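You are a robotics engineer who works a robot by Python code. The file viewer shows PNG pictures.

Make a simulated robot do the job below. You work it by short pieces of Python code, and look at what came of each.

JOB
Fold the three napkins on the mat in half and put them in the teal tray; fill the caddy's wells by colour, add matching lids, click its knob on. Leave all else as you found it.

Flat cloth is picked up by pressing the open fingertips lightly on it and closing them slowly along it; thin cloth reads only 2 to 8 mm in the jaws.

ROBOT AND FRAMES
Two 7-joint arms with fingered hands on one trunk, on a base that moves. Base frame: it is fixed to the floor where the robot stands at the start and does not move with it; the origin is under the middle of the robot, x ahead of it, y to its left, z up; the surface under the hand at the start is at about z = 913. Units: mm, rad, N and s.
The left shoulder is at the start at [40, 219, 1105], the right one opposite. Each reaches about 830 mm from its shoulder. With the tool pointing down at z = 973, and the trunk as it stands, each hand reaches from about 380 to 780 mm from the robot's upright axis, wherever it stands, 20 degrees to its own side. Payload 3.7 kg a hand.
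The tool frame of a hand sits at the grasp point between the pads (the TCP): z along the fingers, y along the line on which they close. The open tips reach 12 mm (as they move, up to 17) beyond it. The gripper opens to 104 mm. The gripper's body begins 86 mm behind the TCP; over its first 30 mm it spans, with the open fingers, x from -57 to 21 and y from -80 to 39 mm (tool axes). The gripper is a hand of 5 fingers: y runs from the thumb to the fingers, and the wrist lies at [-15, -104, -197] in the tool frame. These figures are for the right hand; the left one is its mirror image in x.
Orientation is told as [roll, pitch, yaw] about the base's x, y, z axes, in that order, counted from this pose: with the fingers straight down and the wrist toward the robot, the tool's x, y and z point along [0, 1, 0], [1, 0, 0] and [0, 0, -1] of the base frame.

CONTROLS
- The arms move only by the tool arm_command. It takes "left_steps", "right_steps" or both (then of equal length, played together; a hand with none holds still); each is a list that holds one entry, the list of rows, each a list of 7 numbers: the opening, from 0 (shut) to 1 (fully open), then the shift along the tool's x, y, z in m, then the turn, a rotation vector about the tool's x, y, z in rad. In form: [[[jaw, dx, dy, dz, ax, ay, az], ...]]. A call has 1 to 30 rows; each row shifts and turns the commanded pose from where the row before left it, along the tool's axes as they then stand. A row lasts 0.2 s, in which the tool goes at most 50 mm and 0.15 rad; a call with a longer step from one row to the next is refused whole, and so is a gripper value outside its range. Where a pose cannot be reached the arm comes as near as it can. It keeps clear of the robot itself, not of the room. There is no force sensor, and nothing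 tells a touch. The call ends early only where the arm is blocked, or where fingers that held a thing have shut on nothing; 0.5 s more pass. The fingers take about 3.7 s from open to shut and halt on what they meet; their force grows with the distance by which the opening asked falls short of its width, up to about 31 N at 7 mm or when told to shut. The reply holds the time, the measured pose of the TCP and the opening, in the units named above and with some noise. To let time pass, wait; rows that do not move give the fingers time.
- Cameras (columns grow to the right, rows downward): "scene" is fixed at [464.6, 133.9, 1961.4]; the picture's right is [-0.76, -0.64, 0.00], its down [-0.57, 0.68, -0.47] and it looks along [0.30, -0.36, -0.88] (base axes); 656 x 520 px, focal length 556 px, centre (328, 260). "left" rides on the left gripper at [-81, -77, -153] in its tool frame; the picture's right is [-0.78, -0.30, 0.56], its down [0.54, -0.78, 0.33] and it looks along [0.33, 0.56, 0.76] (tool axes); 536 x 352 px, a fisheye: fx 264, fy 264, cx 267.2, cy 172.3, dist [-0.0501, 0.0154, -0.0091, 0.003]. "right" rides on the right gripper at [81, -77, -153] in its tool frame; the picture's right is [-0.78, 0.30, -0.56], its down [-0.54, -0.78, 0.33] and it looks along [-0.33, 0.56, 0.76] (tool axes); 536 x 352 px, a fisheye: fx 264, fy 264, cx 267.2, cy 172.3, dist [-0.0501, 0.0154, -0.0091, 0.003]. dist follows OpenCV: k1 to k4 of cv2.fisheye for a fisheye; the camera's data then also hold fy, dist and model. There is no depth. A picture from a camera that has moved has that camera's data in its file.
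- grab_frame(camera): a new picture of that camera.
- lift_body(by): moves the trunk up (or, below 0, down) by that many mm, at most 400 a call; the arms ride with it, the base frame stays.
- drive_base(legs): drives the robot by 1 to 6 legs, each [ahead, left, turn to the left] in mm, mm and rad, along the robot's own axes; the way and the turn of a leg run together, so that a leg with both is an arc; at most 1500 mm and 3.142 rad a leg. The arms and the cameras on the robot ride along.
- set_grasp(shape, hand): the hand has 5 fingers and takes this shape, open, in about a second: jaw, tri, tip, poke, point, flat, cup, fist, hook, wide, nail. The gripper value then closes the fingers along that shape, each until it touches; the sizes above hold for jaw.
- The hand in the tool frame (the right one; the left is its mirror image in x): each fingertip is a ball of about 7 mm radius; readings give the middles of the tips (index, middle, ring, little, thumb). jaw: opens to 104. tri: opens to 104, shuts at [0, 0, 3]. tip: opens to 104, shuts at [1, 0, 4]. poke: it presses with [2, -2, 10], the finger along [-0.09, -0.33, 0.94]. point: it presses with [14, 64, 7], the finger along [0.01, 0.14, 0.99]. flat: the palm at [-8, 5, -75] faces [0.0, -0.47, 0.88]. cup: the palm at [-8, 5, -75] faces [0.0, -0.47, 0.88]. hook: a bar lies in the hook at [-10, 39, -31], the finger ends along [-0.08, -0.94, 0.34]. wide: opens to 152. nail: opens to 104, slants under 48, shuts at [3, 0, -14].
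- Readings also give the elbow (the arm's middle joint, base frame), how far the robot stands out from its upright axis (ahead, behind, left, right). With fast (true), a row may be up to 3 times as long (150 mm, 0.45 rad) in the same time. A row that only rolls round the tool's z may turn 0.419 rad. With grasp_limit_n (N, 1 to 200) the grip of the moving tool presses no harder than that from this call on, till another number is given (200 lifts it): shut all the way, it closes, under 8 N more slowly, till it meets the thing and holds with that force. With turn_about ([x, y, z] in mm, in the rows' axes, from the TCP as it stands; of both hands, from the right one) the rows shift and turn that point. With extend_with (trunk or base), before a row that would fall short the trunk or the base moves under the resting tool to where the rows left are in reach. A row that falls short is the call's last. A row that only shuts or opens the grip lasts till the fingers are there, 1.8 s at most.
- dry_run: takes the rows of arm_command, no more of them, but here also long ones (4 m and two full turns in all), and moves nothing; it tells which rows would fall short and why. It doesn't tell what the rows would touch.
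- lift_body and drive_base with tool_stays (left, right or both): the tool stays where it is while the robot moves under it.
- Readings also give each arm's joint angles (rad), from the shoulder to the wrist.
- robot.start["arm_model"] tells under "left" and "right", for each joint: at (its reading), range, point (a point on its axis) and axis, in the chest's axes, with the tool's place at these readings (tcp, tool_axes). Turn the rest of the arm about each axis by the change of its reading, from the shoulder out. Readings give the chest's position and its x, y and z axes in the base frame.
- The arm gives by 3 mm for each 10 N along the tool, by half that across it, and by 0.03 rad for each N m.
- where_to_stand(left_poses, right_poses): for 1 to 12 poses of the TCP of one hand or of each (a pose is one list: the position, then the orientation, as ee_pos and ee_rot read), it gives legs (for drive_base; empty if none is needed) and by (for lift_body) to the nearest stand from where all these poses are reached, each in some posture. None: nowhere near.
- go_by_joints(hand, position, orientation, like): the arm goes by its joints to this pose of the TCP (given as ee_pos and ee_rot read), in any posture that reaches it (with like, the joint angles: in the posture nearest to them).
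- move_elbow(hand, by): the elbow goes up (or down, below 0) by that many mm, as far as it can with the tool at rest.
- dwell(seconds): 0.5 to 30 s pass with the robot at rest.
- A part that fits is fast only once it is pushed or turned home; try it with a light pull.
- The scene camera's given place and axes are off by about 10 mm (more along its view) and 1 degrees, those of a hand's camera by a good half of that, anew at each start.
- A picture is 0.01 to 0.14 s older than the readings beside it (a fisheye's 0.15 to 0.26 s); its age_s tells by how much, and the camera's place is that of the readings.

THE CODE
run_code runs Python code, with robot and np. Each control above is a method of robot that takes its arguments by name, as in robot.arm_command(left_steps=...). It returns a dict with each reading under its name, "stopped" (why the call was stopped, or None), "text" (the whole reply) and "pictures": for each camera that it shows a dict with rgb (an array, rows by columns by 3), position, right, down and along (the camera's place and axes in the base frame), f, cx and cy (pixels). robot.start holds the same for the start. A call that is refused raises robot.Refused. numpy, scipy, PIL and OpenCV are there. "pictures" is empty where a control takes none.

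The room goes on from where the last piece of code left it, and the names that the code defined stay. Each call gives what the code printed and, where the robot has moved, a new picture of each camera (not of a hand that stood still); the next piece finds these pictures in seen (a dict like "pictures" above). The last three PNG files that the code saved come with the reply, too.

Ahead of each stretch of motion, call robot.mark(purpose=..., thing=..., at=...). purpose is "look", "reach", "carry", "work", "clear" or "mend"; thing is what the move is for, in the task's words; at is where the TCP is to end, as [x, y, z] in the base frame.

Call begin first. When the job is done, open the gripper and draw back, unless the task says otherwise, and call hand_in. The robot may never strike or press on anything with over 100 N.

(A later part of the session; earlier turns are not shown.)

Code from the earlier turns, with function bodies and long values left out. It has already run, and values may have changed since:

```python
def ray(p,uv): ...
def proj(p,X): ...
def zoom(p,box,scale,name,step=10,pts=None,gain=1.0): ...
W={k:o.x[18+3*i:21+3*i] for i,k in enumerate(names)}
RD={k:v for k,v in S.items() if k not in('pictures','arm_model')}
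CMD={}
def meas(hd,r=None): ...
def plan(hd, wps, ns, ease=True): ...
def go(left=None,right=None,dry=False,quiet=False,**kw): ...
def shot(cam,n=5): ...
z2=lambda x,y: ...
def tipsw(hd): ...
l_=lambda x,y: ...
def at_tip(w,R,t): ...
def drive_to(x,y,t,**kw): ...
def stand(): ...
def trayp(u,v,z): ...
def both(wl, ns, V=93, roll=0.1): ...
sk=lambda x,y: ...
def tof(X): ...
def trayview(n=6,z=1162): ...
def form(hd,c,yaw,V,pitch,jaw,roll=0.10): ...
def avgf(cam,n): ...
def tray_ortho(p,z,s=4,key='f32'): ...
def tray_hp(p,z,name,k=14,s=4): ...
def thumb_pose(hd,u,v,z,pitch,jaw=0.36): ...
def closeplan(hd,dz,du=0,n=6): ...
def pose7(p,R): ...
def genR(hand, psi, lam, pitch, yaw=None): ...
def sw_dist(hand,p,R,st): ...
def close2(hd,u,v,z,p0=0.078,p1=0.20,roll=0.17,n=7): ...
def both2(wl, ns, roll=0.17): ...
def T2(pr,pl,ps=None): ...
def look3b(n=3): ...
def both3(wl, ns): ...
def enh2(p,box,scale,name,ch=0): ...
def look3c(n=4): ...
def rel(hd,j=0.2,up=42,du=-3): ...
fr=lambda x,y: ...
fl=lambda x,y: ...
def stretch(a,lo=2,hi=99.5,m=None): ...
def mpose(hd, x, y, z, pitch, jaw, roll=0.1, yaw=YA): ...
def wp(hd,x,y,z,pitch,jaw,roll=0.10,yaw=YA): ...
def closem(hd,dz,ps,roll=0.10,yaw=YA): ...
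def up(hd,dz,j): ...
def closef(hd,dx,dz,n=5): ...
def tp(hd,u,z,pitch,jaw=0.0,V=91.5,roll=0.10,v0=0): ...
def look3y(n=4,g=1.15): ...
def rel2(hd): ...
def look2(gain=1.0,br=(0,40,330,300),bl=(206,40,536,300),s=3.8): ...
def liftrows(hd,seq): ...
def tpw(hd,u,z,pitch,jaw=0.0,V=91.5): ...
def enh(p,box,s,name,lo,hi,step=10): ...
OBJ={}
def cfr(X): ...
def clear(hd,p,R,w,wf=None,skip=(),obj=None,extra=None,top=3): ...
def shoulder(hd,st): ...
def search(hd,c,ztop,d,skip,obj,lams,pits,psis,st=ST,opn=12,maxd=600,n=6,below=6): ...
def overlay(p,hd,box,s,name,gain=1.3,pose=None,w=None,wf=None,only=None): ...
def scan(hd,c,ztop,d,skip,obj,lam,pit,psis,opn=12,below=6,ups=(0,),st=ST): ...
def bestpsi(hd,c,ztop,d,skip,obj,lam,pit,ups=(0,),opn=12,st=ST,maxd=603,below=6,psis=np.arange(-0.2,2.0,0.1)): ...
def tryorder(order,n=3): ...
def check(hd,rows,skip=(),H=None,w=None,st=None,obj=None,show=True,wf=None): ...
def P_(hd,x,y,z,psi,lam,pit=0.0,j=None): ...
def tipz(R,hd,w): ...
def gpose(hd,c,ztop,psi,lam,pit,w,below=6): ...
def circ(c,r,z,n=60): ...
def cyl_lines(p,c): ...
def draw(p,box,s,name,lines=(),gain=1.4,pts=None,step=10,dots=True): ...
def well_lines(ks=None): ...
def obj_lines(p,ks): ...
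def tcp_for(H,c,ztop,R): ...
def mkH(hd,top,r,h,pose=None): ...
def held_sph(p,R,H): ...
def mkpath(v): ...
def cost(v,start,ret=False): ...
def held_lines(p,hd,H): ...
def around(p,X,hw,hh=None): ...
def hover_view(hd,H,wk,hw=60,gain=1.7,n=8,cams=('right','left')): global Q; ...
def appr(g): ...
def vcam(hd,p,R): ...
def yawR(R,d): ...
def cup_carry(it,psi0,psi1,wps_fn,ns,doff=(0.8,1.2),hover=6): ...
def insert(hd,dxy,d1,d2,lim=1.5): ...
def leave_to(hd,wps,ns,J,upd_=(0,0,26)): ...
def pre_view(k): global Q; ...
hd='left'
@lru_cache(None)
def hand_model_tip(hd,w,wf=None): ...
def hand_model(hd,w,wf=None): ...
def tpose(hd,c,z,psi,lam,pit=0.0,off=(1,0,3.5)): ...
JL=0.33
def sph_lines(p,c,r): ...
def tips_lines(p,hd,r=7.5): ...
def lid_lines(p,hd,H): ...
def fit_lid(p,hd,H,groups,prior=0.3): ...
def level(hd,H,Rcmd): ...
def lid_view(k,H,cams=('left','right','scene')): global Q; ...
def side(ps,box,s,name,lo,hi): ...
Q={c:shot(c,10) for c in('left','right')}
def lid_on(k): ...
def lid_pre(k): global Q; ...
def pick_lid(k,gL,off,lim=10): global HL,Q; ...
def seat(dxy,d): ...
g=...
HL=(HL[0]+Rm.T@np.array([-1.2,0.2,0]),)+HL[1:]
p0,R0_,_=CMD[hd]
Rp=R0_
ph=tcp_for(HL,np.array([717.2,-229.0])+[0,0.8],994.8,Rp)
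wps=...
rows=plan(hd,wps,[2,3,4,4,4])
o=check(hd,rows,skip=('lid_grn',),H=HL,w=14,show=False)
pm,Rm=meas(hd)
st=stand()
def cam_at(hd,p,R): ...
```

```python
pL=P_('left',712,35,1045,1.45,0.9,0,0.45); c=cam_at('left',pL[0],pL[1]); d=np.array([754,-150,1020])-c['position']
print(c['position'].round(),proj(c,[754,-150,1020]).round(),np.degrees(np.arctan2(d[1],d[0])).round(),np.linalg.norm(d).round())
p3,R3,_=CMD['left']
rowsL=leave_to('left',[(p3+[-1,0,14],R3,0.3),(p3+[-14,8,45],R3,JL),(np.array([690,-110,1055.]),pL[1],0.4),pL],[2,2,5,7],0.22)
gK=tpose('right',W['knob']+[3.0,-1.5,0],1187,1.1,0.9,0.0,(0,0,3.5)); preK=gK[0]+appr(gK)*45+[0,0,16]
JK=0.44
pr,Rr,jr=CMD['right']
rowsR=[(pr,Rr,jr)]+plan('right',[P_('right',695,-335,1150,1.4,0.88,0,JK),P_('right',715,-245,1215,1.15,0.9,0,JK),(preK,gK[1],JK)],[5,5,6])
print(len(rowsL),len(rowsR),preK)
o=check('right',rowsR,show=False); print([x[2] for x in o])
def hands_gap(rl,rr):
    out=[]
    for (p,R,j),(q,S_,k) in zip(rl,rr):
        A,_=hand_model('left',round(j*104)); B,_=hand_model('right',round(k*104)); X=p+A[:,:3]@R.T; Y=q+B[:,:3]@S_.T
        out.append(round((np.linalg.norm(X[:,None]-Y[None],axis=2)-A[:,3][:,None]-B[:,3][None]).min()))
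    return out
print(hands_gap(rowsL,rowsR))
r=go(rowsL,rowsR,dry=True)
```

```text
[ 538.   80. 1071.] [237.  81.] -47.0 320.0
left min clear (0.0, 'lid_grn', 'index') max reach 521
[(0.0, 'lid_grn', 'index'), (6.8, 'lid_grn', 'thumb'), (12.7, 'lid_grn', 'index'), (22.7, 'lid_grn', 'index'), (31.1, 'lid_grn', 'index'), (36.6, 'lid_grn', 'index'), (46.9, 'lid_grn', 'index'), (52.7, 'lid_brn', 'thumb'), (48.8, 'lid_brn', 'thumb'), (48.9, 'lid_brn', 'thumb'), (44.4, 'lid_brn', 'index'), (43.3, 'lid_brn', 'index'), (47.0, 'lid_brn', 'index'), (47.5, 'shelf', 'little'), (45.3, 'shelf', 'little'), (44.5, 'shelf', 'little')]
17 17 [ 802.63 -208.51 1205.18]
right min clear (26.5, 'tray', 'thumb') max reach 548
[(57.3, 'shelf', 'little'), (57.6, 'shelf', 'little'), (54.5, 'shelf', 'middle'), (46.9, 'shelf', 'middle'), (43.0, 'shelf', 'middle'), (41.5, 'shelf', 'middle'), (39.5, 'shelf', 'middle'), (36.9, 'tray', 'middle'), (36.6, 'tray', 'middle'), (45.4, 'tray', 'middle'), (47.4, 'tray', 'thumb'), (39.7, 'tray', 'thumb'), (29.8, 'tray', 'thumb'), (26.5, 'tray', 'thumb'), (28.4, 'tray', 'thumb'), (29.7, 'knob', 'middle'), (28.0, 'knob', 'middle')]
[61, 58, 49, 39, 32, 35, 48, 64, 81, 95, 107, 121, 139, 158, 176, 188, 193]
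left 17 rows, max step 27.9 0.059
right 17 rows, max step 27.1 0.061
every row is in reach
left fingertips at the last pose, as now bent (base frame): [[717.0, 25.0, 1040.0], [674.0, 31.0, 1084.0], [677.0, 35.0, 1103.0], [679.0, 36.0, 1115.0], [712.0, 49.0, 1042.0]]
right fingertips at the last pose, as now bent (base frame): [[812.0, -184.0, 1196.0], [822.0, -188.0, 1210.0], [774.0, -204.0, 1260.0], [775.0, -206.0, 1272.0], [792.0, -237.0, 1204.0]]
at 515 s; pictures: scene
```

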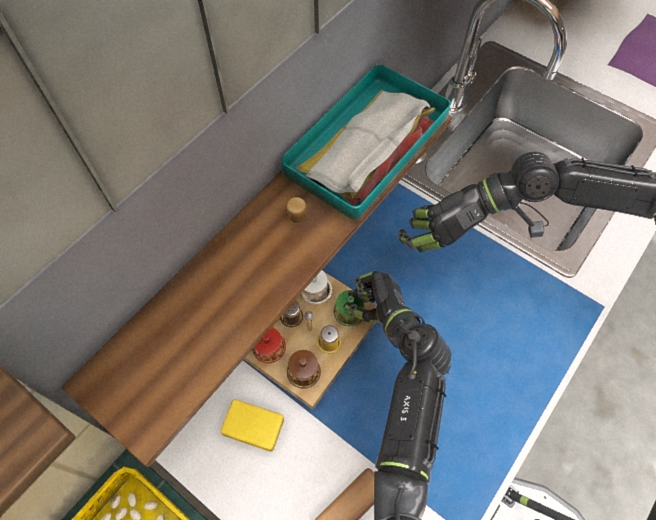

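```python
rowsR2=[(pr,Rr,jr)]*3+rowsR; rowsL2=rowsL+[rowsL[-1]]*3
print(hands_gap(rowsL2,rowsR2))
robot.mark(purpose='clear',thing='green lid',at=(p3+[-14,8,45]).tolist())
go(rowsL2[:4],None,quiet=True)
robot.mark(purpose='reach',thing="caddy's knob",at=gK[0].tolist())
go(rowsL2[4:],rowsR2[4:])
hd='right'
Q={c:shot(c,8) for c in('left','right','scene')}
draw(Q['right'],around(Q['right'],W['knob']-[0,0,18],50),10,'a.png',obj_lines(Q['right'],['knob'])+tips_lines(Q['right'],hd),gain=1.6)
draw(Q['scene'],around(Q['scene'],W['knob']-[10,0,10],36),13,'b.png',obj_lines(Q['scene'],['knob'])+tips_lines(Q['scene'],hd),gain=1.1)
draw(Q['left'],around(Q['left'],[754,-150,1000],55),9,'c.png',obj_lines(Q['left'],['post']),gain=1.8)
```

```text
[61, 60, 57, 56, 56, 60, 73, 88, 105, 117, 126, 138, 152, 166, 178, 186, 189, 190, 192, 193]
t 520.9 stopped: None | base [56.7, -163.1, 0.033] chest [62.6, -161.2, 1233.4]
  left pos [ 711.7   34.6 1043.6] dev [-0.3 -0.4 -1.4] rotdev [-0.002, -0.008, -0.001] w 45.9 elb [316.1, 281.1, 1252.2] q [1.676, 0.805, -1.906, 1.56, 1.314, -0.267, -0.761]
  right pos [ 803.2 -209.9 1205.7] dev [ 0.57 -1.39  0.52] rotdev [-0.004, -0.001, 0.001] w 44.5 elb [410.1, -442.0, 1299.1] q [1.782, 0.291, -1.585, 1.066, 1.131, -0.803, -0.438]
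at 521 s; pictures: scene, right, left, a.png, b.png, c.png
```

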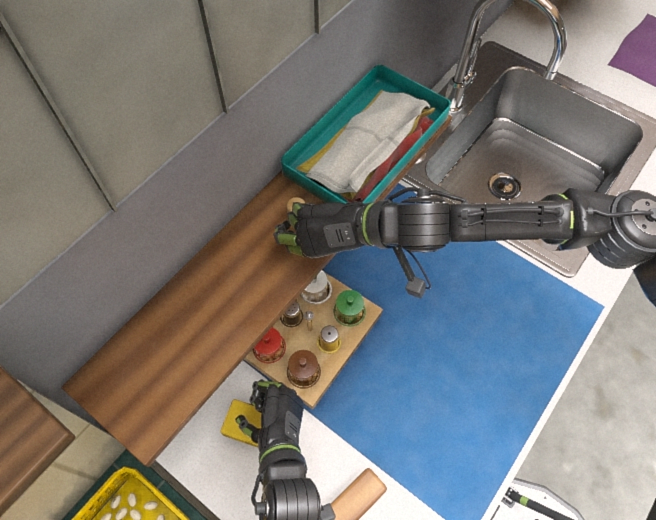

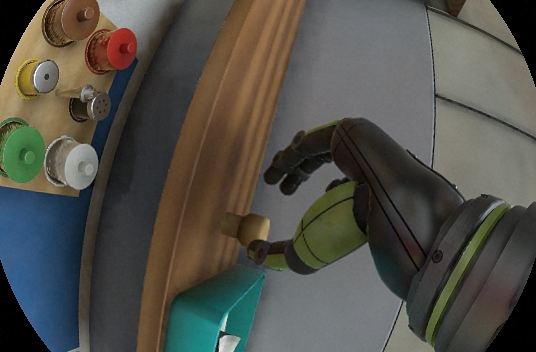

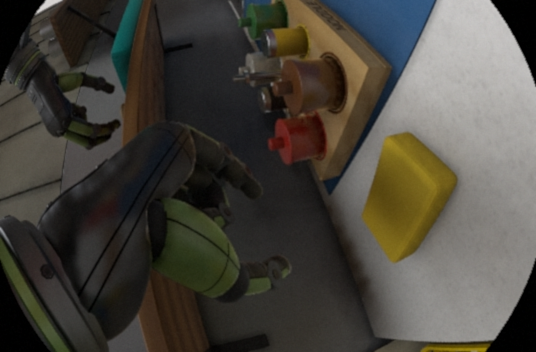

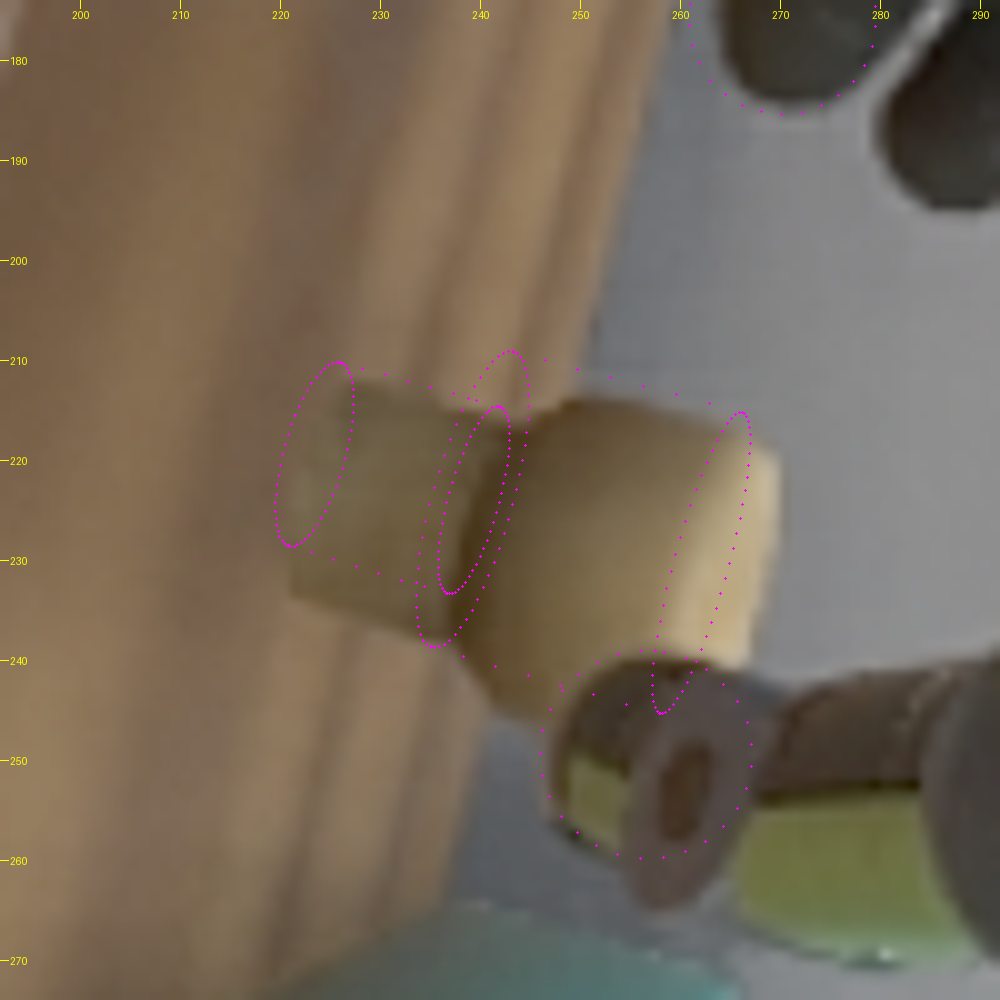

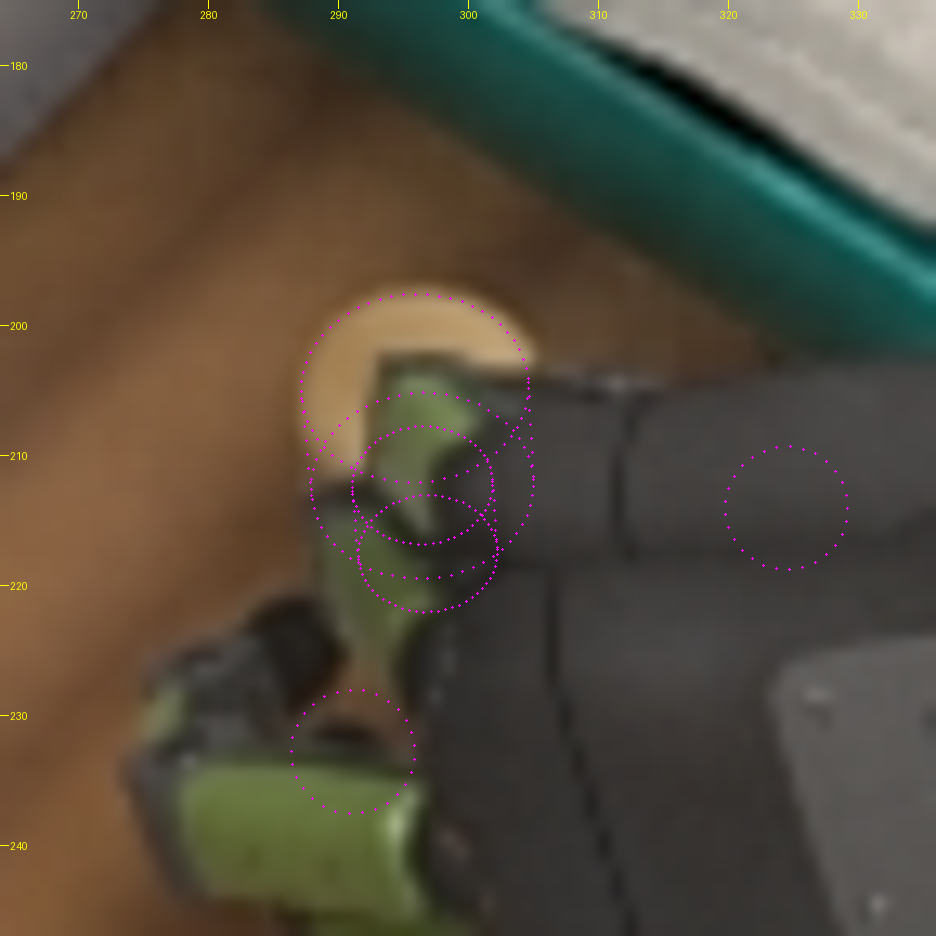

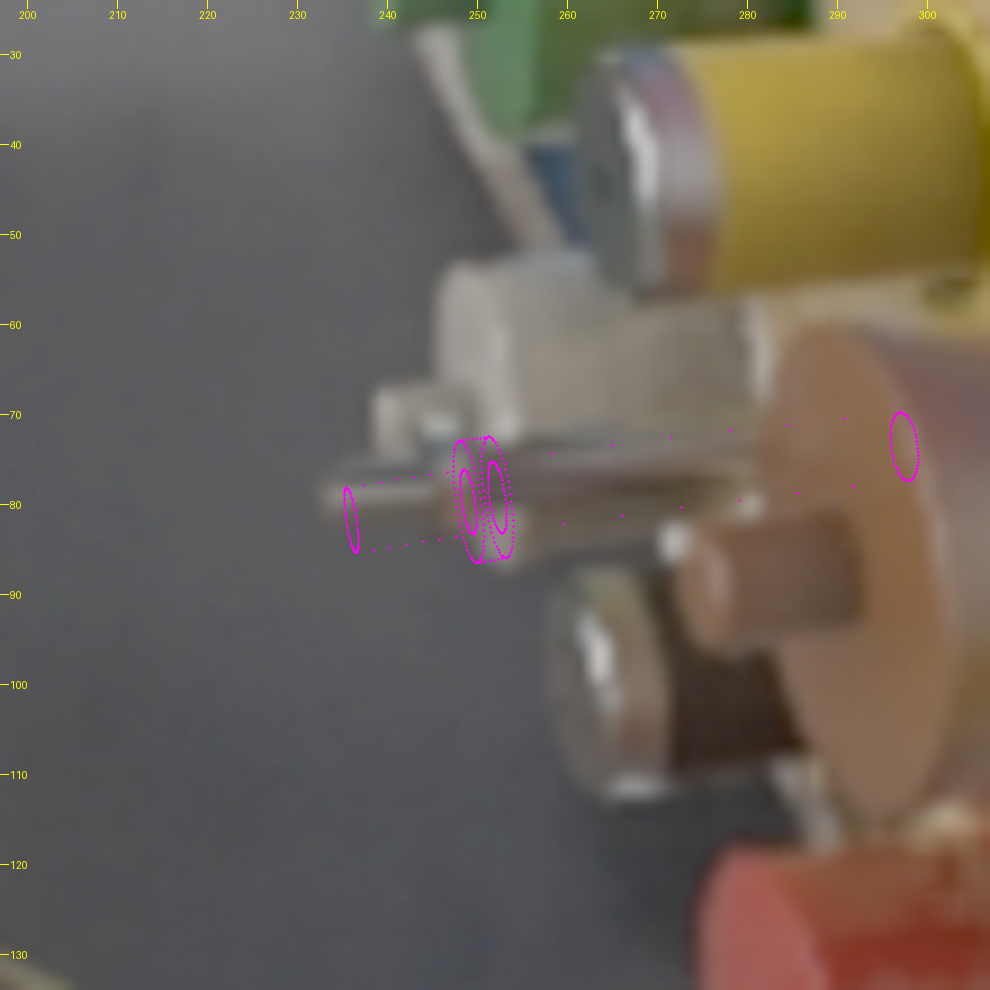

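```python
T=tipsw('right'); print(T.round(1)); print(proj(Q['scene'],T).round(1)); print(Q['right']['position'].round(1))
for x in(843,846.5,850):
    o_,d_=ray(Q['right'],(252.2,230.0)); X=o_+d_*(x-o_[0])/d_[0]; print(X.round(1),proj(Q['scene'],[X[0],X[1],1196]).round(1))
def knob_cyl(x,y,zb): return [(x,y,10.6,zb,zb+16),(x,y,15.2,zb+20,zb+36),(x,y,11.5,zb+36,zb+40)]
draw(Q['right'],around(Q['right'],W['knob']-[0,0,18],40),12,'a.png',sum([cyl_lines(Q['right'],c) for c in knob_cyl(846.5,-230,1159.5)],[]),gain=1.8)
draw(Q['scene'],around(Q['scene'],W['knob']-[10,0,10],36),13,'b.png',[sph_lines(Q['scene'],t,7) for t in T],gain=1.6)
```

```text
[[ 813.3 -182.  1195.3]
 [ 823.5 -186.1 1210.3]
 [ 774.4 -204.5 1259.7]
 [ 776.7 -206.  1272.6]
 [ 792.4 -238.9 1203.4]]
[[291.2 232.8]
 [287.5 222.5]
 [318.8 214.6]
 [318.2 208.2]
 [324.5 214.1]]
[ 608.3 -216.1 1235.9]
[ 843. -229. 1186.] [296.8 203.7]
[ 846.5 -229.2 1185.2] [295.2 202.4]
[ 850.  -229.4 1184.5] [293.7 201.2]
at 521 s; pictures: a.png, b.png
```

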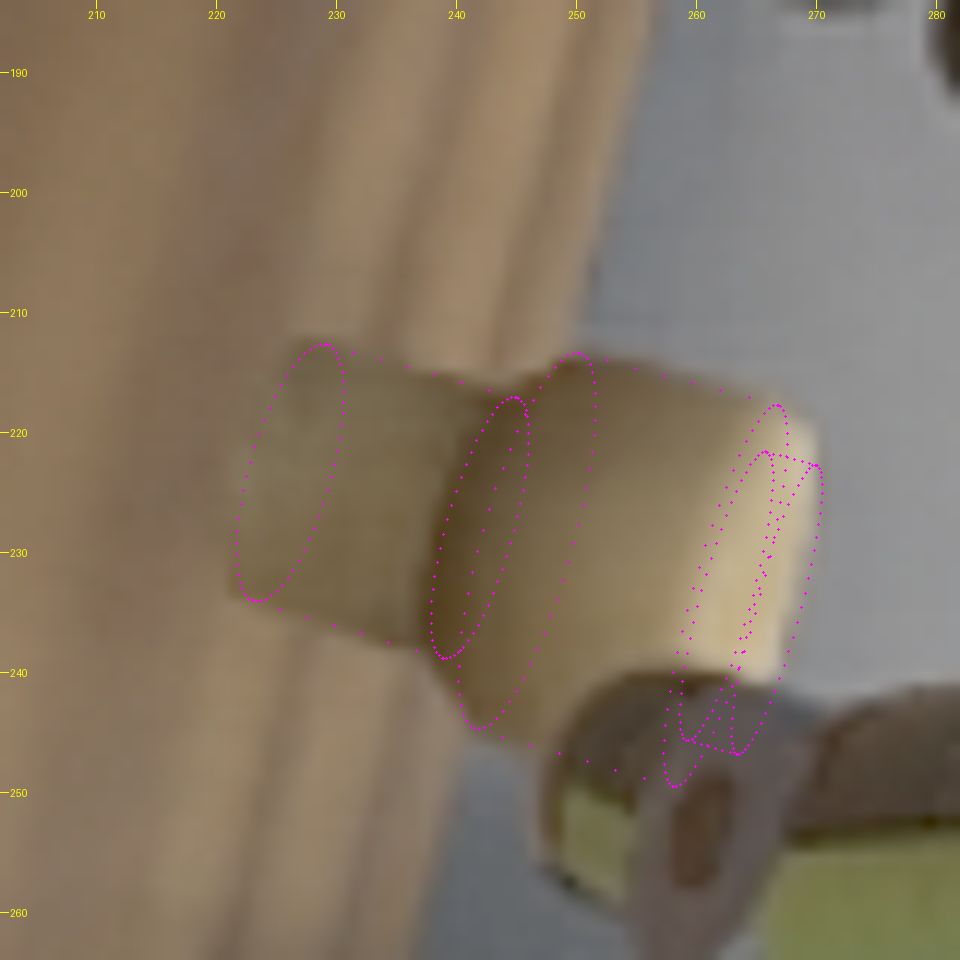

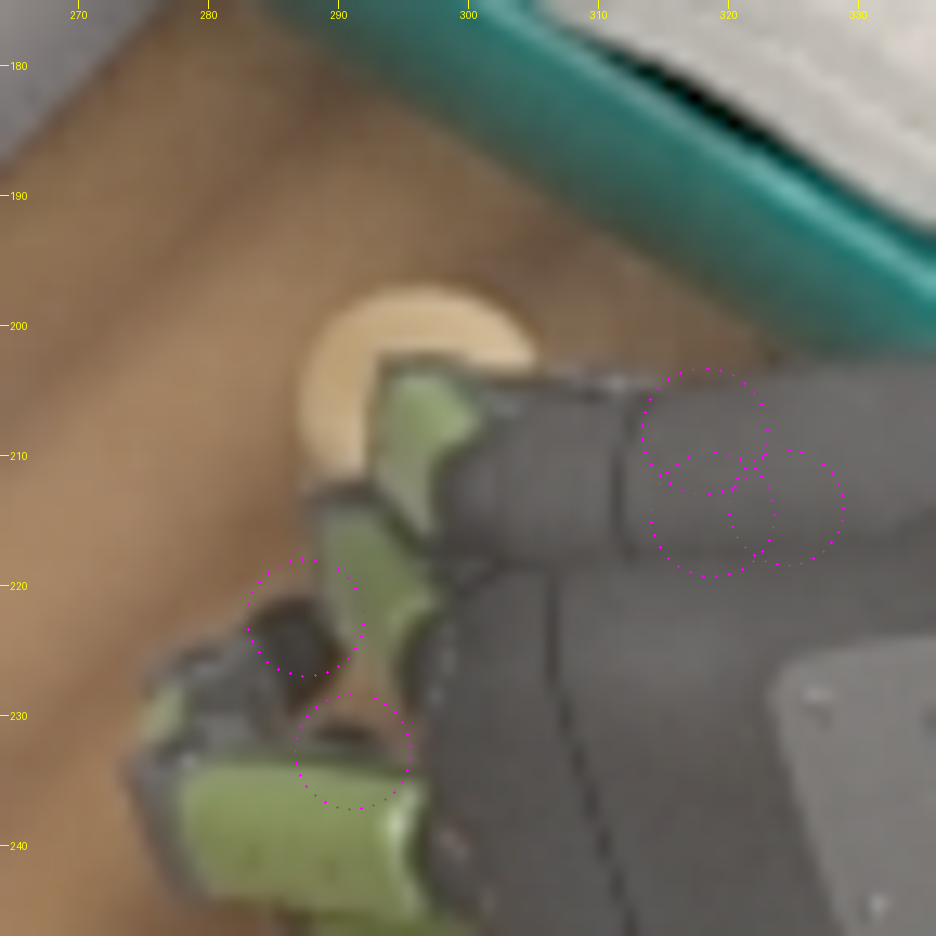

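```python
KN=np.array([845.0,-229.6]); OBJ['knob']=knob_cyl(*KN,1159)
gK=tpose('right',KN,1187.4,1.1,0.9,0.0,(0,0,3.5)); pg=gK[0]+[-0.6,1.4,-0.4]; R=gK[1]
rows=plan(hd,[(pg+appr(gK)*14+[0,0,3],R,0.43),(pg,R,0.41)],[3,3])
o=check(hd,rows,show=False); print([x[2] for x in o]); print(clear(hd,pg,R,43,None,('knob',)))
go(None,rows)
go(None,[(pg,R,0),(pg,R,0)],grasp_limit_n=15)
print(RD['right_fingertips']); print(tipsw(hd).round(1))
Q={c:shot(c,8) for c in('right','scene')}
draw(Q['right'],around(Q['right'],W['knob']-[0,0,14],45),11,'a.png',obj_lines(Q['right'],['knob']),gain=1.8)
```

```text
right min clear (4.8, 'knob', 'thumb') max reach 578
[(24.3, 'knob', 'middle'), (14.5, 'knob', 'middle'), (9.3, 'knob', 'middle'), (6.7, 'knob', 'thumb'), (5.0, 'knob', 'thumb'), (4.8, 'knob', 'thumb')]
[(12.8, 'tray', 'thumb'), (15.5, 'shelf', 'index'), (55.9, 'wall', 'middle')]
t 523.3 stopped: None | base [56.7, -163.1, 0.033] chest [62.7, -161.1, 1233.4]
  right pos [ 841.9 -228.5 1189.7] dev [-0.01 -1.44  0.52] rotdev [-0.004, -0.002, 0.001] w 42.9 elb [416.7, -419.9, 1283.0] q [1.723, 0.22, -1.543, 0.817, 1.234, -0.724, -0.668]
t 525.0 stopped: None | base [56.7, -163.1, 0.033] chest [62.8, -161.1, 1233.4]
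  right pos [ 842.  -228.5 1189.4] dev [ 0.09 -1.44  0.22] rotdev [-0.004, -0.001, 0.001] w 24.5 elb [416.9, -420.0, 1282.3] q [1.723, 0.22, -1.541, 0.817, 1.234, -0.724, -0.67]
[[7.7, 20.8, 3.9], [-9.3, 19.3, 3.3], [-25.3, -7.3, -62.4], [-35.8, -7.3, -67.8], [-0.1, -19.6, 3.1]]
[[ 849.1 -208.9 1180.9]
 [ 857.6 -214.4 1194.6]
 [ 808.8 -221.1 1248. ]
 [ 810.9 -222.1 1259.5]
 [ 836.1 -247.4 1187.6]]
at 525 s; pictures: scene, right, a.png
```

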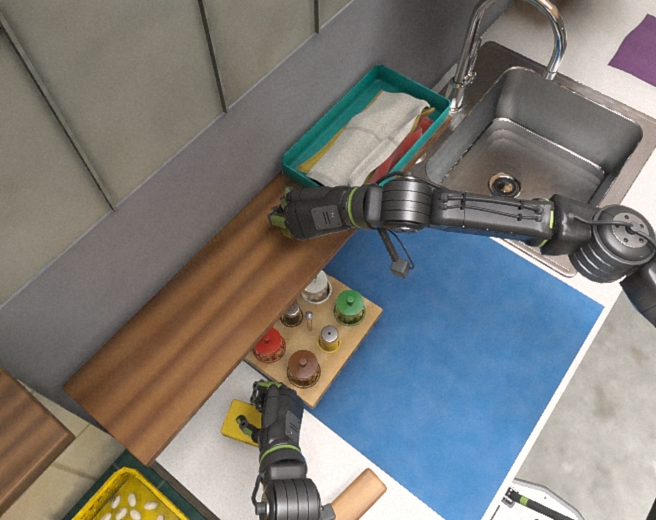

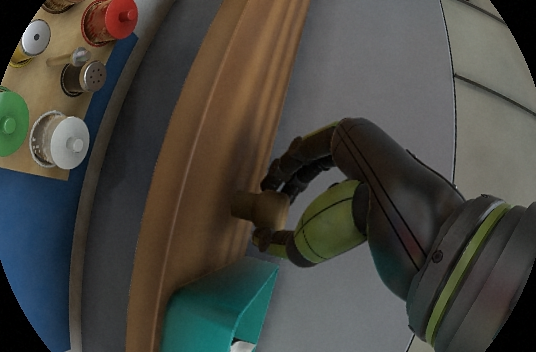

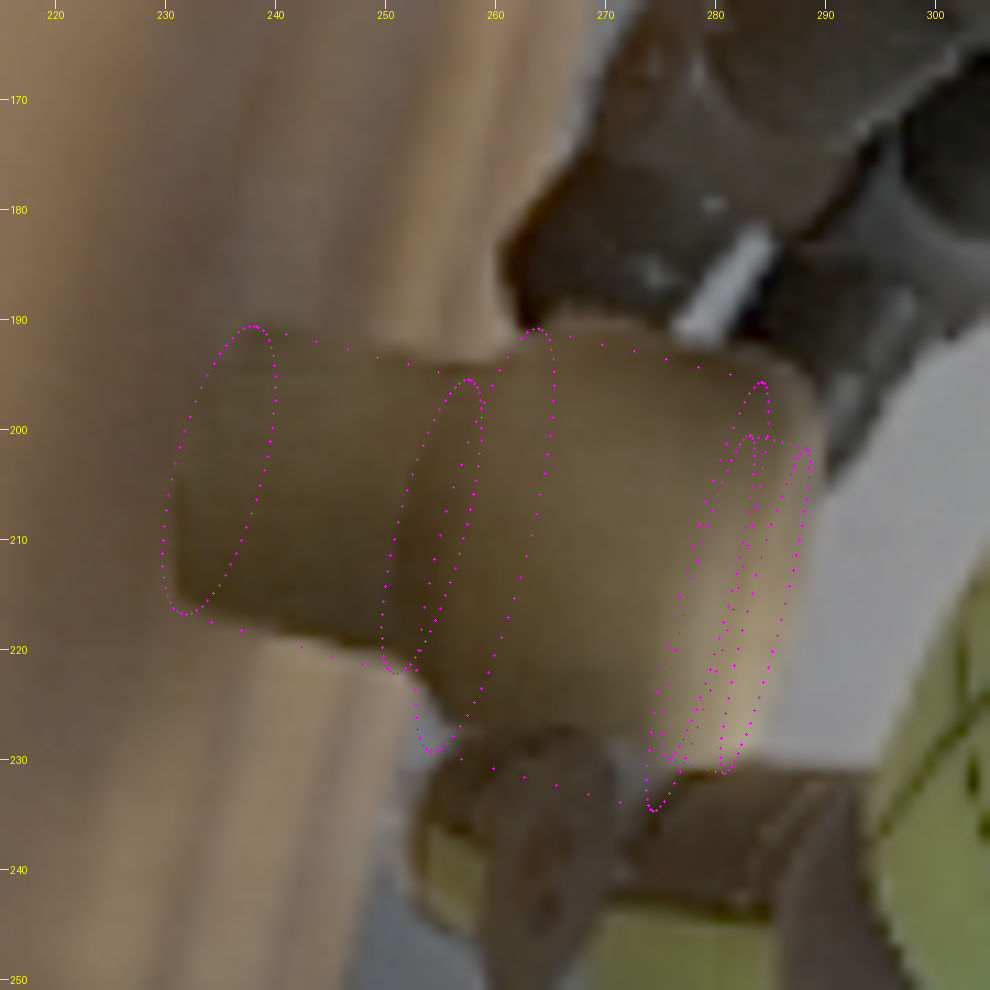

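```python
HK=mkH(hd,[845.2,-228.6,1200.0],15.2,40); print(HK[0])
p0,R0_,_=CMD[hd]
PT=np.array([757.0,-151.5])
for psi in(1.4,1.5,1.6,1.7):
    Rp=yawR(R0_,psi-1.1); ph=tcp_for(HK,PT+[-0.3,1.8],1072,Rp)
    print(psi,ph.round(1),clear(hd,ph-[2.5,0,2.5],Rp,25,None,('knob',),top=2),clear(hd,ph-[2.5,0,35],Rp,42,None,('knob','post'),top=2))
Rp=yawR(R0_,0.5); ph=tcp_for(HK,PT+[-0.3,1.8],1072,Rp); print(Rp[:,2].round(2))
wps=[(p0+[-3,1,12],R0_,0),(p0+[-45,14,22],R0_,0),(np.array([735,-195,1208.]),yawR(R0_,0.15),0),(np.array([698,-180,1175.]),yawR(R0_,0.3),0),(np.array([696,-162,1105.]),Rp,0),(np.array([722,-153,1068.]),Rp,0),(ph,Rp,0)]
rows=plan(hd,wps,[2,3,3,3,4,3,4])
o=check(hd,rows,skip=('knob',),H=HK,w=25)
print(hands_gap([CMD['left']]*len(rows),rows))
```

```text
[-10.15   1.21  -4.26]
1.4 [ 753.6 -150.5 1061.4] [(11.5, 'shelf', 'little'), (25.7, 'post', 'index')] [(33.0, 'shelf', 'palm'), (39.7, 'lid_brn', 'index')]
1.5 [ 753.7 -150.8 1061.4] [(12.9, 'shelf', 'little'), (25.7, 'post', 'index')] [(34.8, 'shelf', 'palm'), (39.0, 'sh_yel', 'index')]
1.6 [ 753.8 -151.1 1061.4] [(14.2, 'shelf', 'little'), (25.7, 'post', 'index')] [(36.4, 'shelf', 'palm'), (37.3, 'sh_yel', 'index')]
1.7 [ 754.  -151.4 1061.4] [(15.1, 'shelf', 'little'), (25.7, 'post', 'index')] [(35.5, 'sh_yel', 'index'), (37.6, 'shelf', 'palm')]
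[ 0.78  0.05 -0.62]
(0, [841, -227, 1194], (5.2, 'shelf', 'held'), 578)
(1, [839, -226, 1201], (11.2, 'shelf', 'held'), 577)
(2, [831, -223, 1206], (17.0, 'shelf', 'held'), 570)
(3, [815, -218, 1210], (21.2, 'shelf', 'held'), 557)
(4, [797, -213, 1211], (23.9, 'shelf', 'held'), 541)
(5, [777, -207, 1211], (24.3, 'shelf', 'held'), 524)
(6, [754, -201, 1210], (23.2, 'shelf', 'held'), 503)
(7, [735, -195, 1208], (21.6, 'shelf', 'held'), 487)
(8, [719, -190, 1202], (20.2, 'shelf', 'held'), 473)
(9, [705, -185, 1189], (24.3, 'shelf', 'held'), 459)
(10, [698, -180, 1175], (32.1, 'shelf', 'held'), 453)
(11, [697, -175, 1159], (35.6, 'shelf', 'held'), 454)
(12, [696, -170, 1140], (36.2, 'shelf', 'held'), 457)
(13, [696, -166, 1122], (36.5, 'shelf', 'held'), 460)
(14, [696, -162, 1105], (40.7, 'shelf', 'held'), 462)
(15, [701, -158, 1090], (47.6, 'shelf', 'held'), 467)
(16, [712, -155, 1076], (33.9, 'post', 'held'), 479)
(17, [722, -153, 1068], (21.6, 'post', 'held'), 490)
(18, [732, -152, 1065], (16.0, 'post', 'held'), 500)
(19, [742, -152, 1063], (13.8, 'post', 'held'), 510)
(20, [750, -151, 1062], (12.5, 'shelf', 'little'), 519)
(21, [754, -151, 1061], (10.7, 'shelf', 'little'), 522)
[217, 219, 215, 207, 198, 188, 178, 169, 160, 151, 142, 134, 127, 121, 116, 108, 99, 95, 94, 94, 95, 96]
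at 525 s; pictures: none, as the robot has not moved
```

```python
robot.mark(purpose='carry',thing="caddy's knob",at=(ph-[0,0,26]).tolist())
go(None,rows,grasp_limit_n=30)
print(RD['right_fingertips'])
pm,Rm=meas(hd); print((pm+Rm@HK[0]).round(1),(Rm@HK[4]).round(3))
def knob_lines(p,H):
    P,R=meas('right'); top=P+R@H[0]; a=R@H[4]; d=top-p['position']; e1=np.cross(a,d); e1/=np.linalg.norm(e1); e2=np.cross(a,e1); t=np.linspace(0,2*np.pi,40)[:,None]; c=np.cos(t)*e1+np.sin(t)*e2; s=np.linspace(0,1,6)[:,None]
    L=[top-40*a+10.6*c,top-20*a+15.2*c,top-4*a+15.2*c]
    for sg in(1,-1): L+=[top-(24+16*s)*a+sg*10.6*e1,top-(4+16*s)*a+sg*15.2*e1]
    return L
def knob_view():
    global Q
    Q={c:shot(c,10) for c in('left','right','scene')}
    draw(Q['right'],around(Q['right'],[757,-151,1032],58),8.6,'a.png',knob_lines(Q['right'],HK)+obj_lines(Q['right'],['post']),gain=1.9)
    draw(Q['left'],around(Q['left'],[757,-151,1032],38),13,'b.png',knob_lines(Q['left'],HK)+obj_lines(Q['left'],['post']),gain=2.0)
    draw(Q['scene'],around(Q['scene'],[757,-151,1032],26),19,'c.png',knob_lines(Q['scene'],HK)+obj_lines(Q['scene'],['post']),gain=1.4)
knob_view()
```

```text
t 529.9 stopped: None | base [56.7, -163.1, 0.033] chest [62.6, -161.4, 1235.1]
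  right pos [ 754.2 -153.1 1061.6] dev [ 0.38 -1.99  0.2 ] rotdev [-0.002, -0.004, 0.0] w 20.2 elb [406.9, -476.9, 1225.1] q [1.541, 0.405, -1.648, 1.237, 1.503, -0.422, -1.052]
[[9.5, 19.0, 3.4], [-8.5, 17.0, 2.6], [-25.7, -4.4, -65.3], [-36.9, -5.9, -69.9], [0.9, -18.8, 2.9]]
[ 757.  -151.7 1072.2] [-0. -0.  1.]
at 530 s; pictures: scene, right, a.png, b.png, c.png
```

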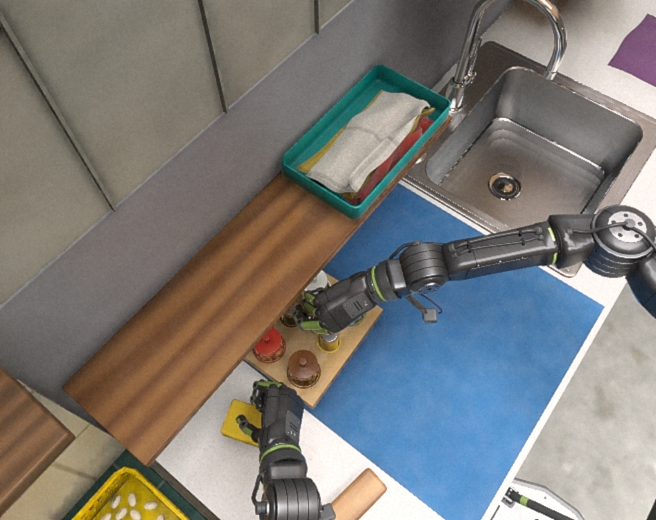

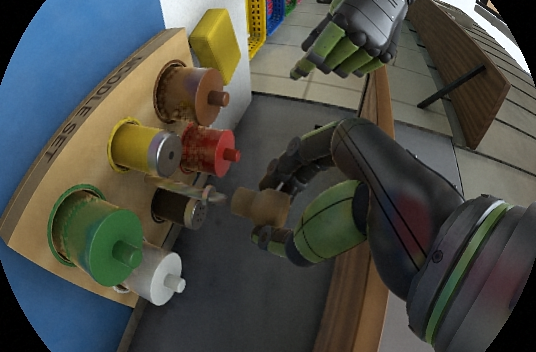

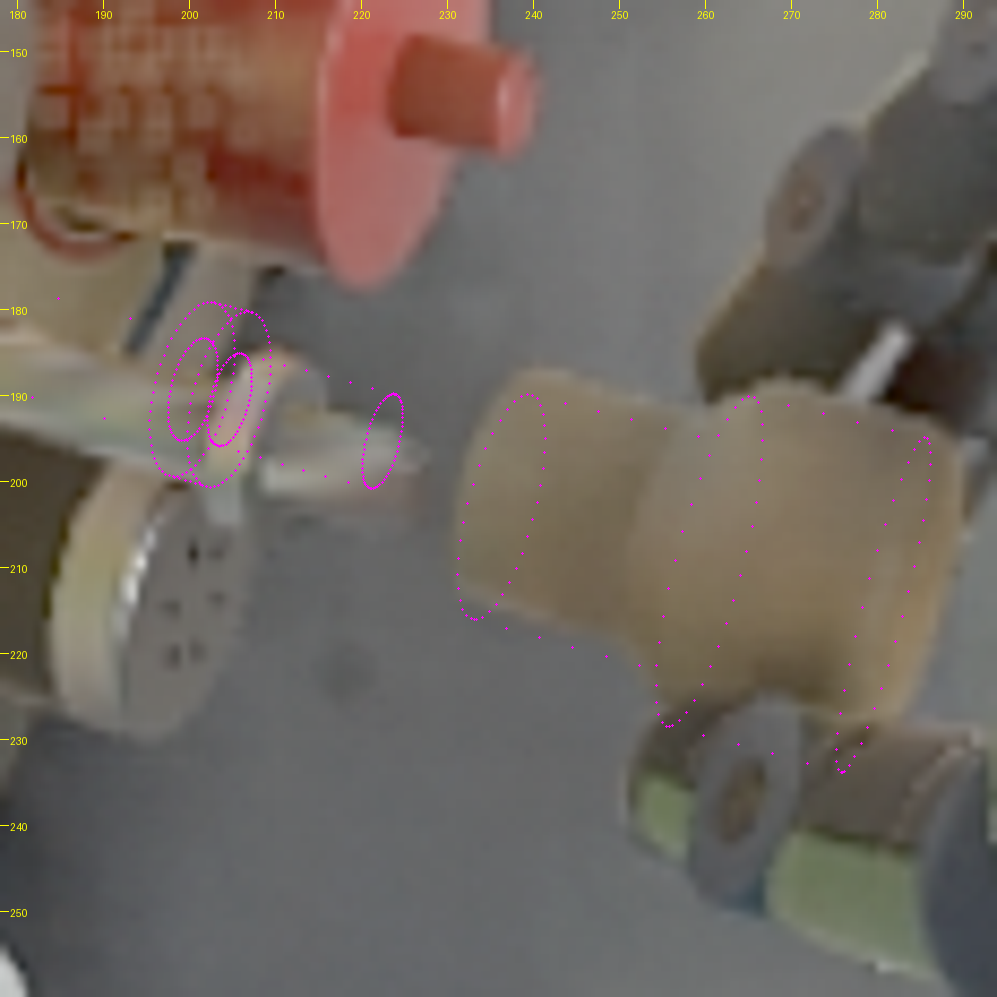

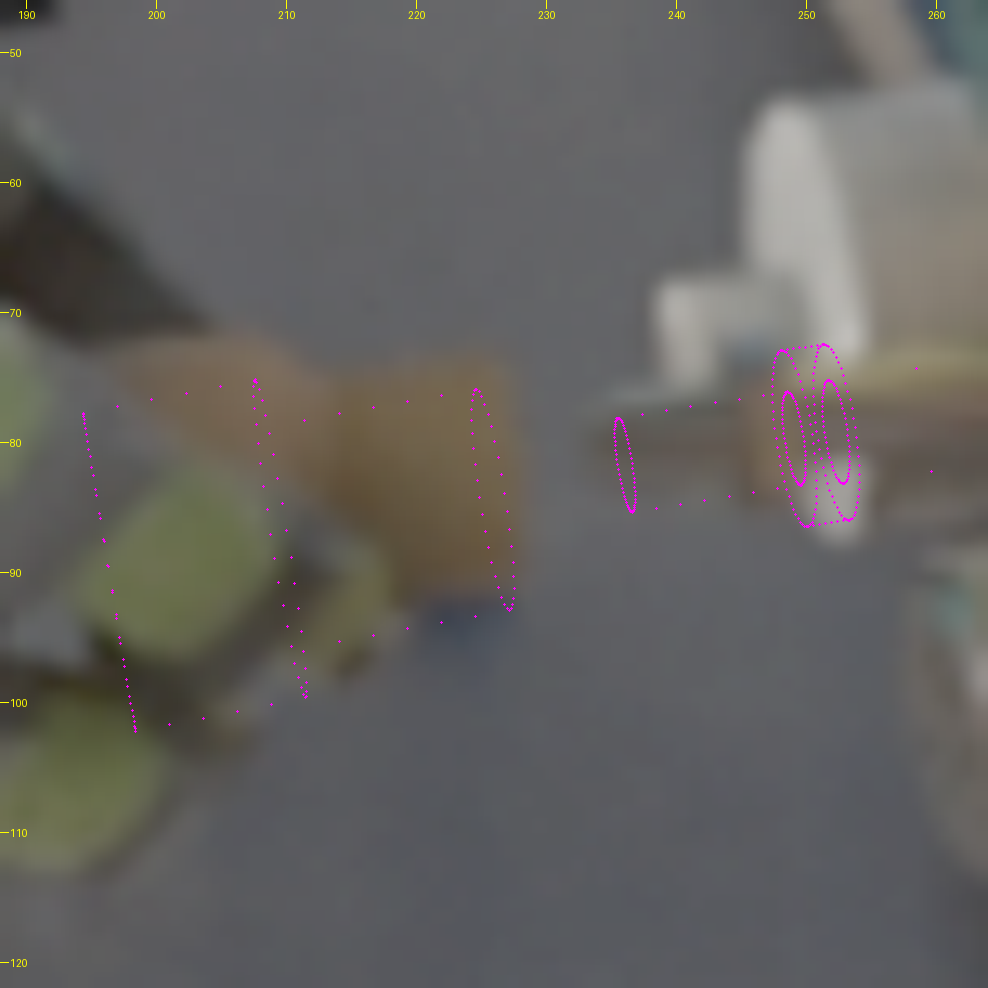

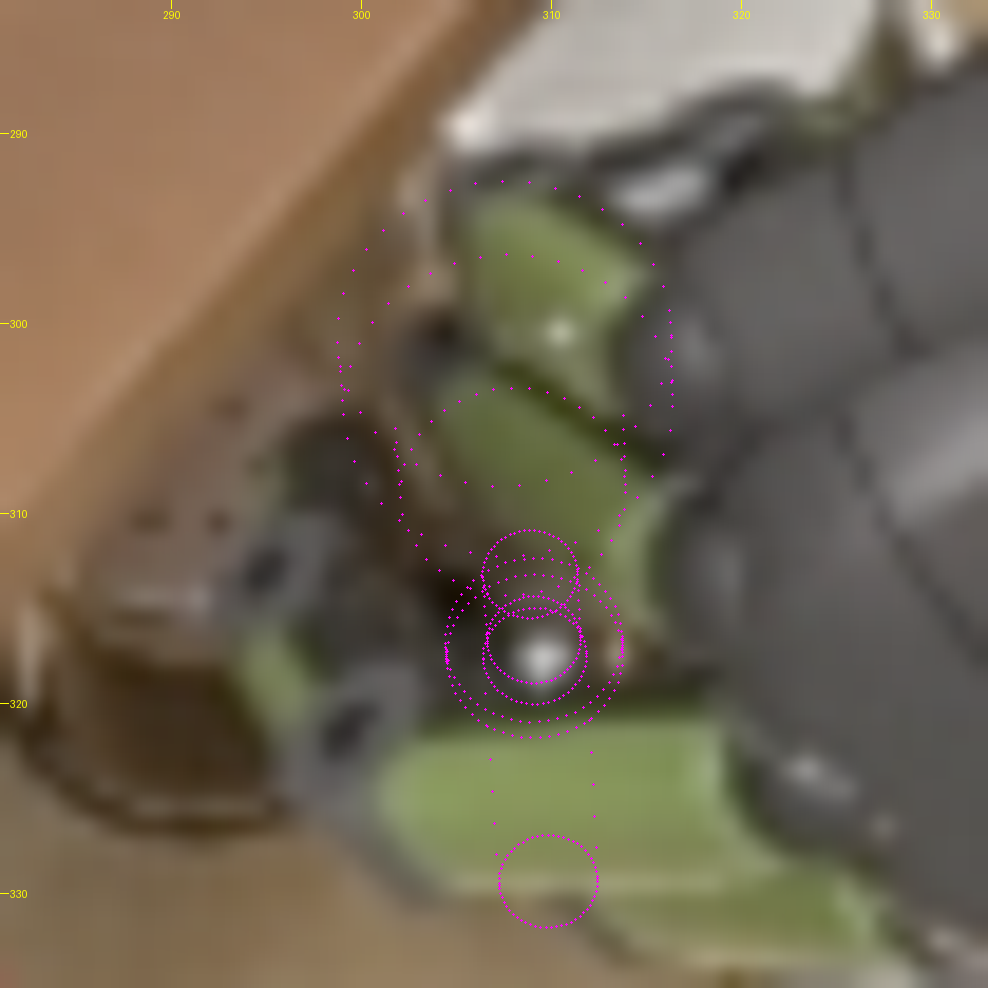

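```python
zoom(Q['right'],(190,175,265,228),14,'a.png',step=5,gain=2.3)
zoom(Q['left'],(200,62,275,102),14,'b.png',step=5,gain=2.8)
print(Q['right']['position'].round(1),Q['left']['position'].round(1))
```

```text
[ 586.  -252.  1091.4] [ 537.6   79.8 1067.8]
at 530 s; pictures: a.png, b.png
```

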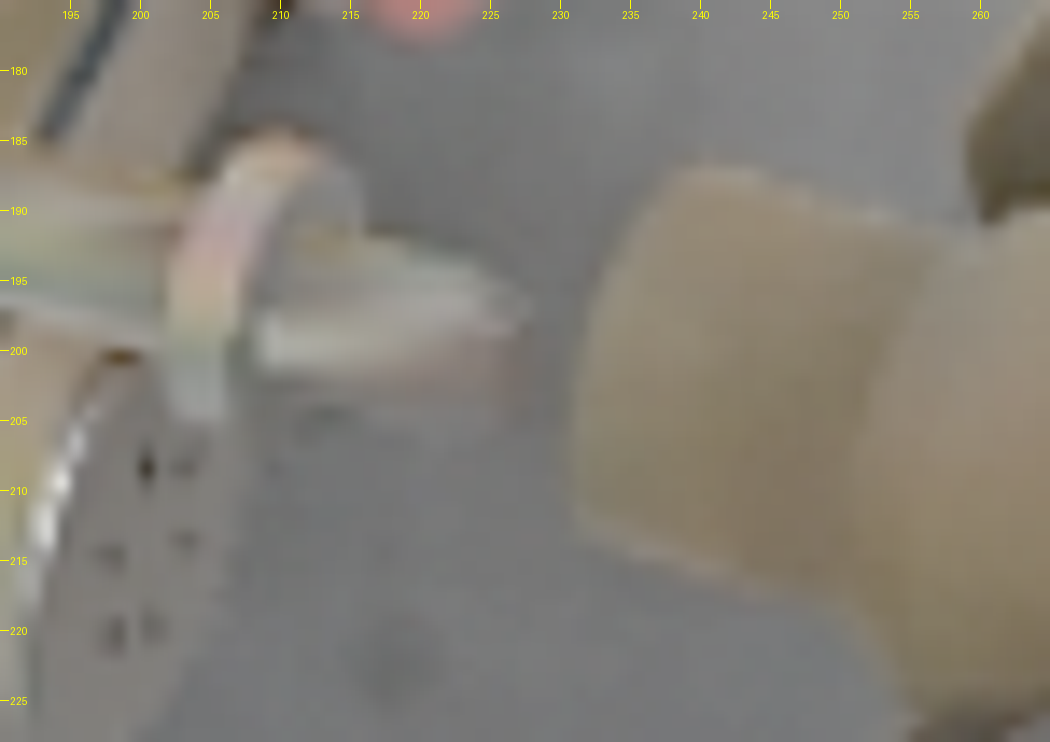

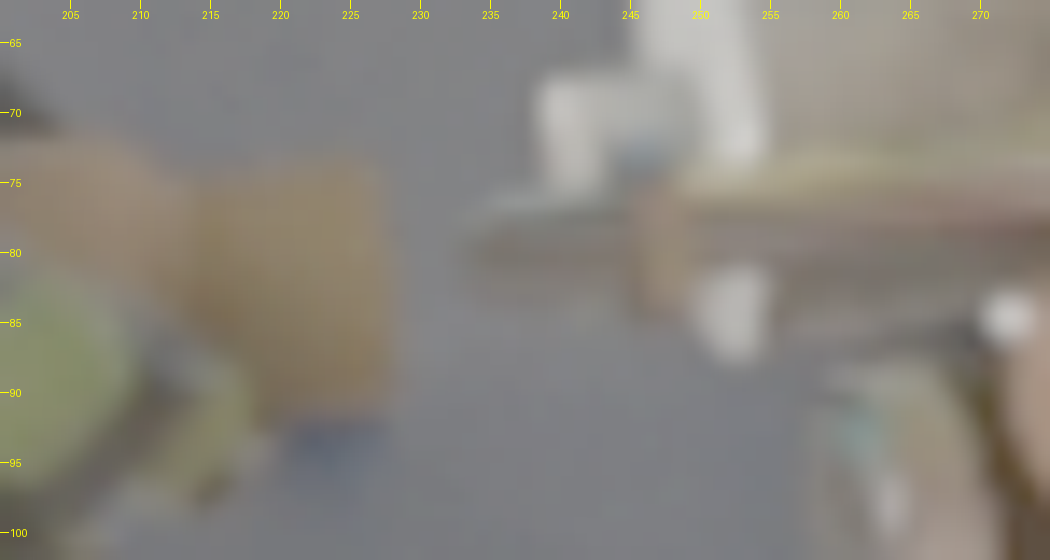

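```python
QL=shot('left',40); QR=shot('right',40)
def cenh(p,box,s,name,ref,g,step=5):
    im=np.asarray(p['rgb'],float); c=im[ref[1]-2:ref[1]+3,ref[0]-2:ref[0]+3].mean((0,1))
    q=dict(p); q['rgb']=np.clip((im-c)*g+128,0,255).astype(np.uint8); zoom(q,box,s,name,step=step,gain=1.0)
cenh(QL,(205,62,280,102),14,'a.png',(236,92),9)
cenh(QR,(190,175,265,228),14,'b.png',(222,210),8)
```

```text
at 530 s; pictures: a.png, b.png
```

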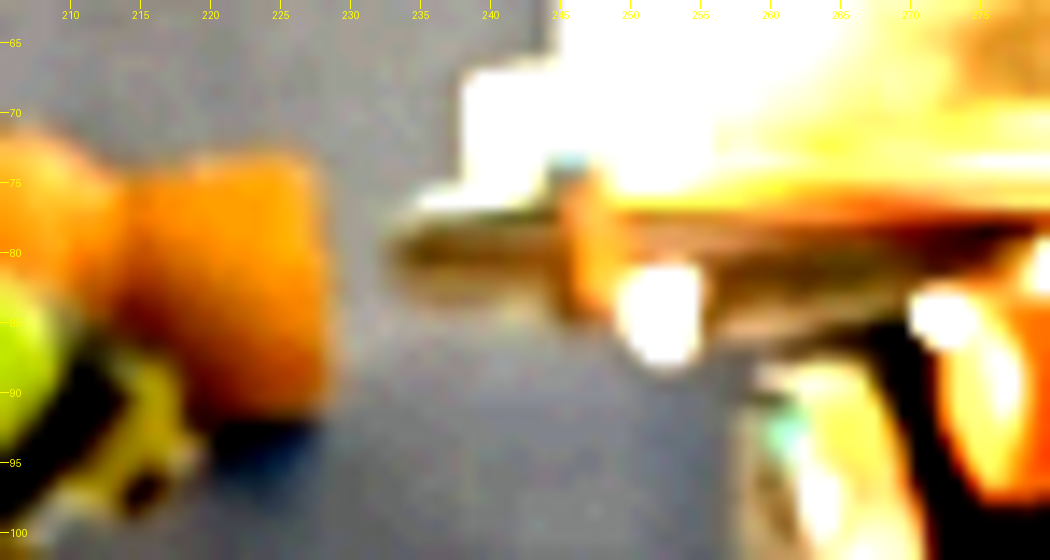

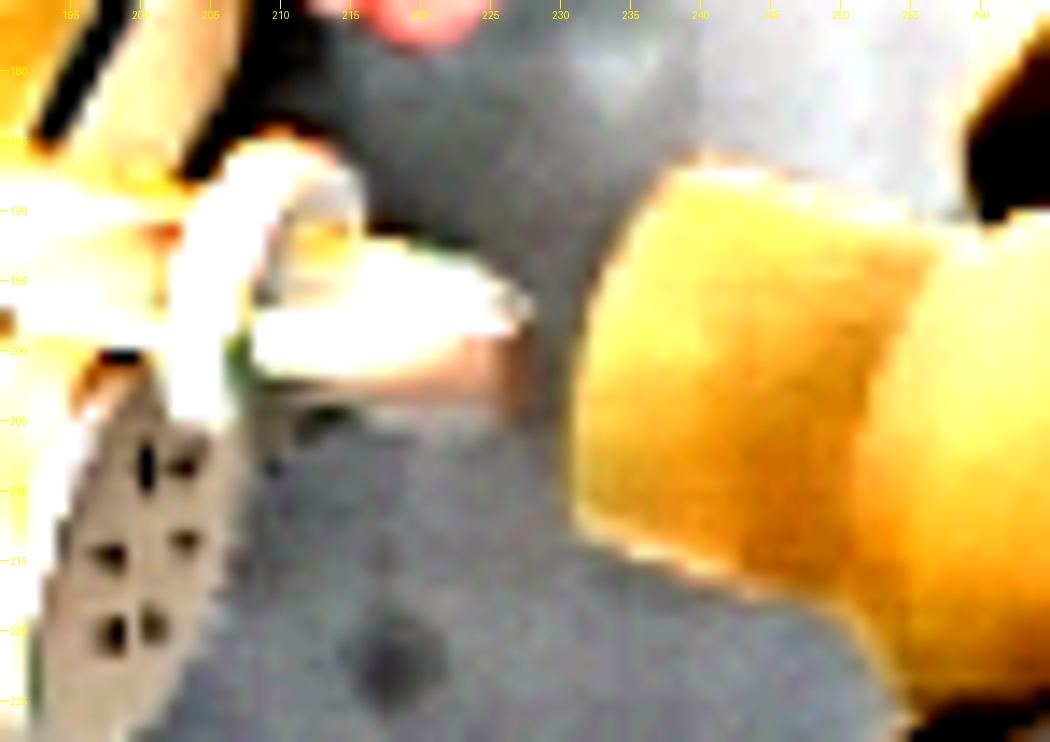

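```python
p0,R0_,_=CMD[hd]; pk=p0+[1.6,-1.7,0]
robot.mark(purpose='work',thing="caddy's knob",at=(pk-[0,0,27]).tolist())
go(None,plan(hd,[(pk+[0,0,-4],R0_,0),(pk+[0,0,-13],R0_,0)],[2,4]))
QL=shot('left',20); QR=shot('right',20)
zoom(QL,(205,62,280,102),14,'a.png',step=5,gain=2.8)
zoom(QR,(200,175,275,228),14,'b.png',step=5,gain=2.3)
```

```text
t 531.3 stopped: None | base [56.7, -163.1, 0.033] chest [62.6, -161.5, 1235.1]
  right pos [ 755.2 -155.  1049. ] dev [-0.22 -2.19  0.6 ] rotdev [-0.002, -0.006, 0.0] w 19.8 elb [407.0, -477.0, 1218.1] q [1.517, 0.405, -1.648, 1.229, 1.496, -0.405, -1.065]
at 531 s; pictures: scene, right, a.png, b.png
```

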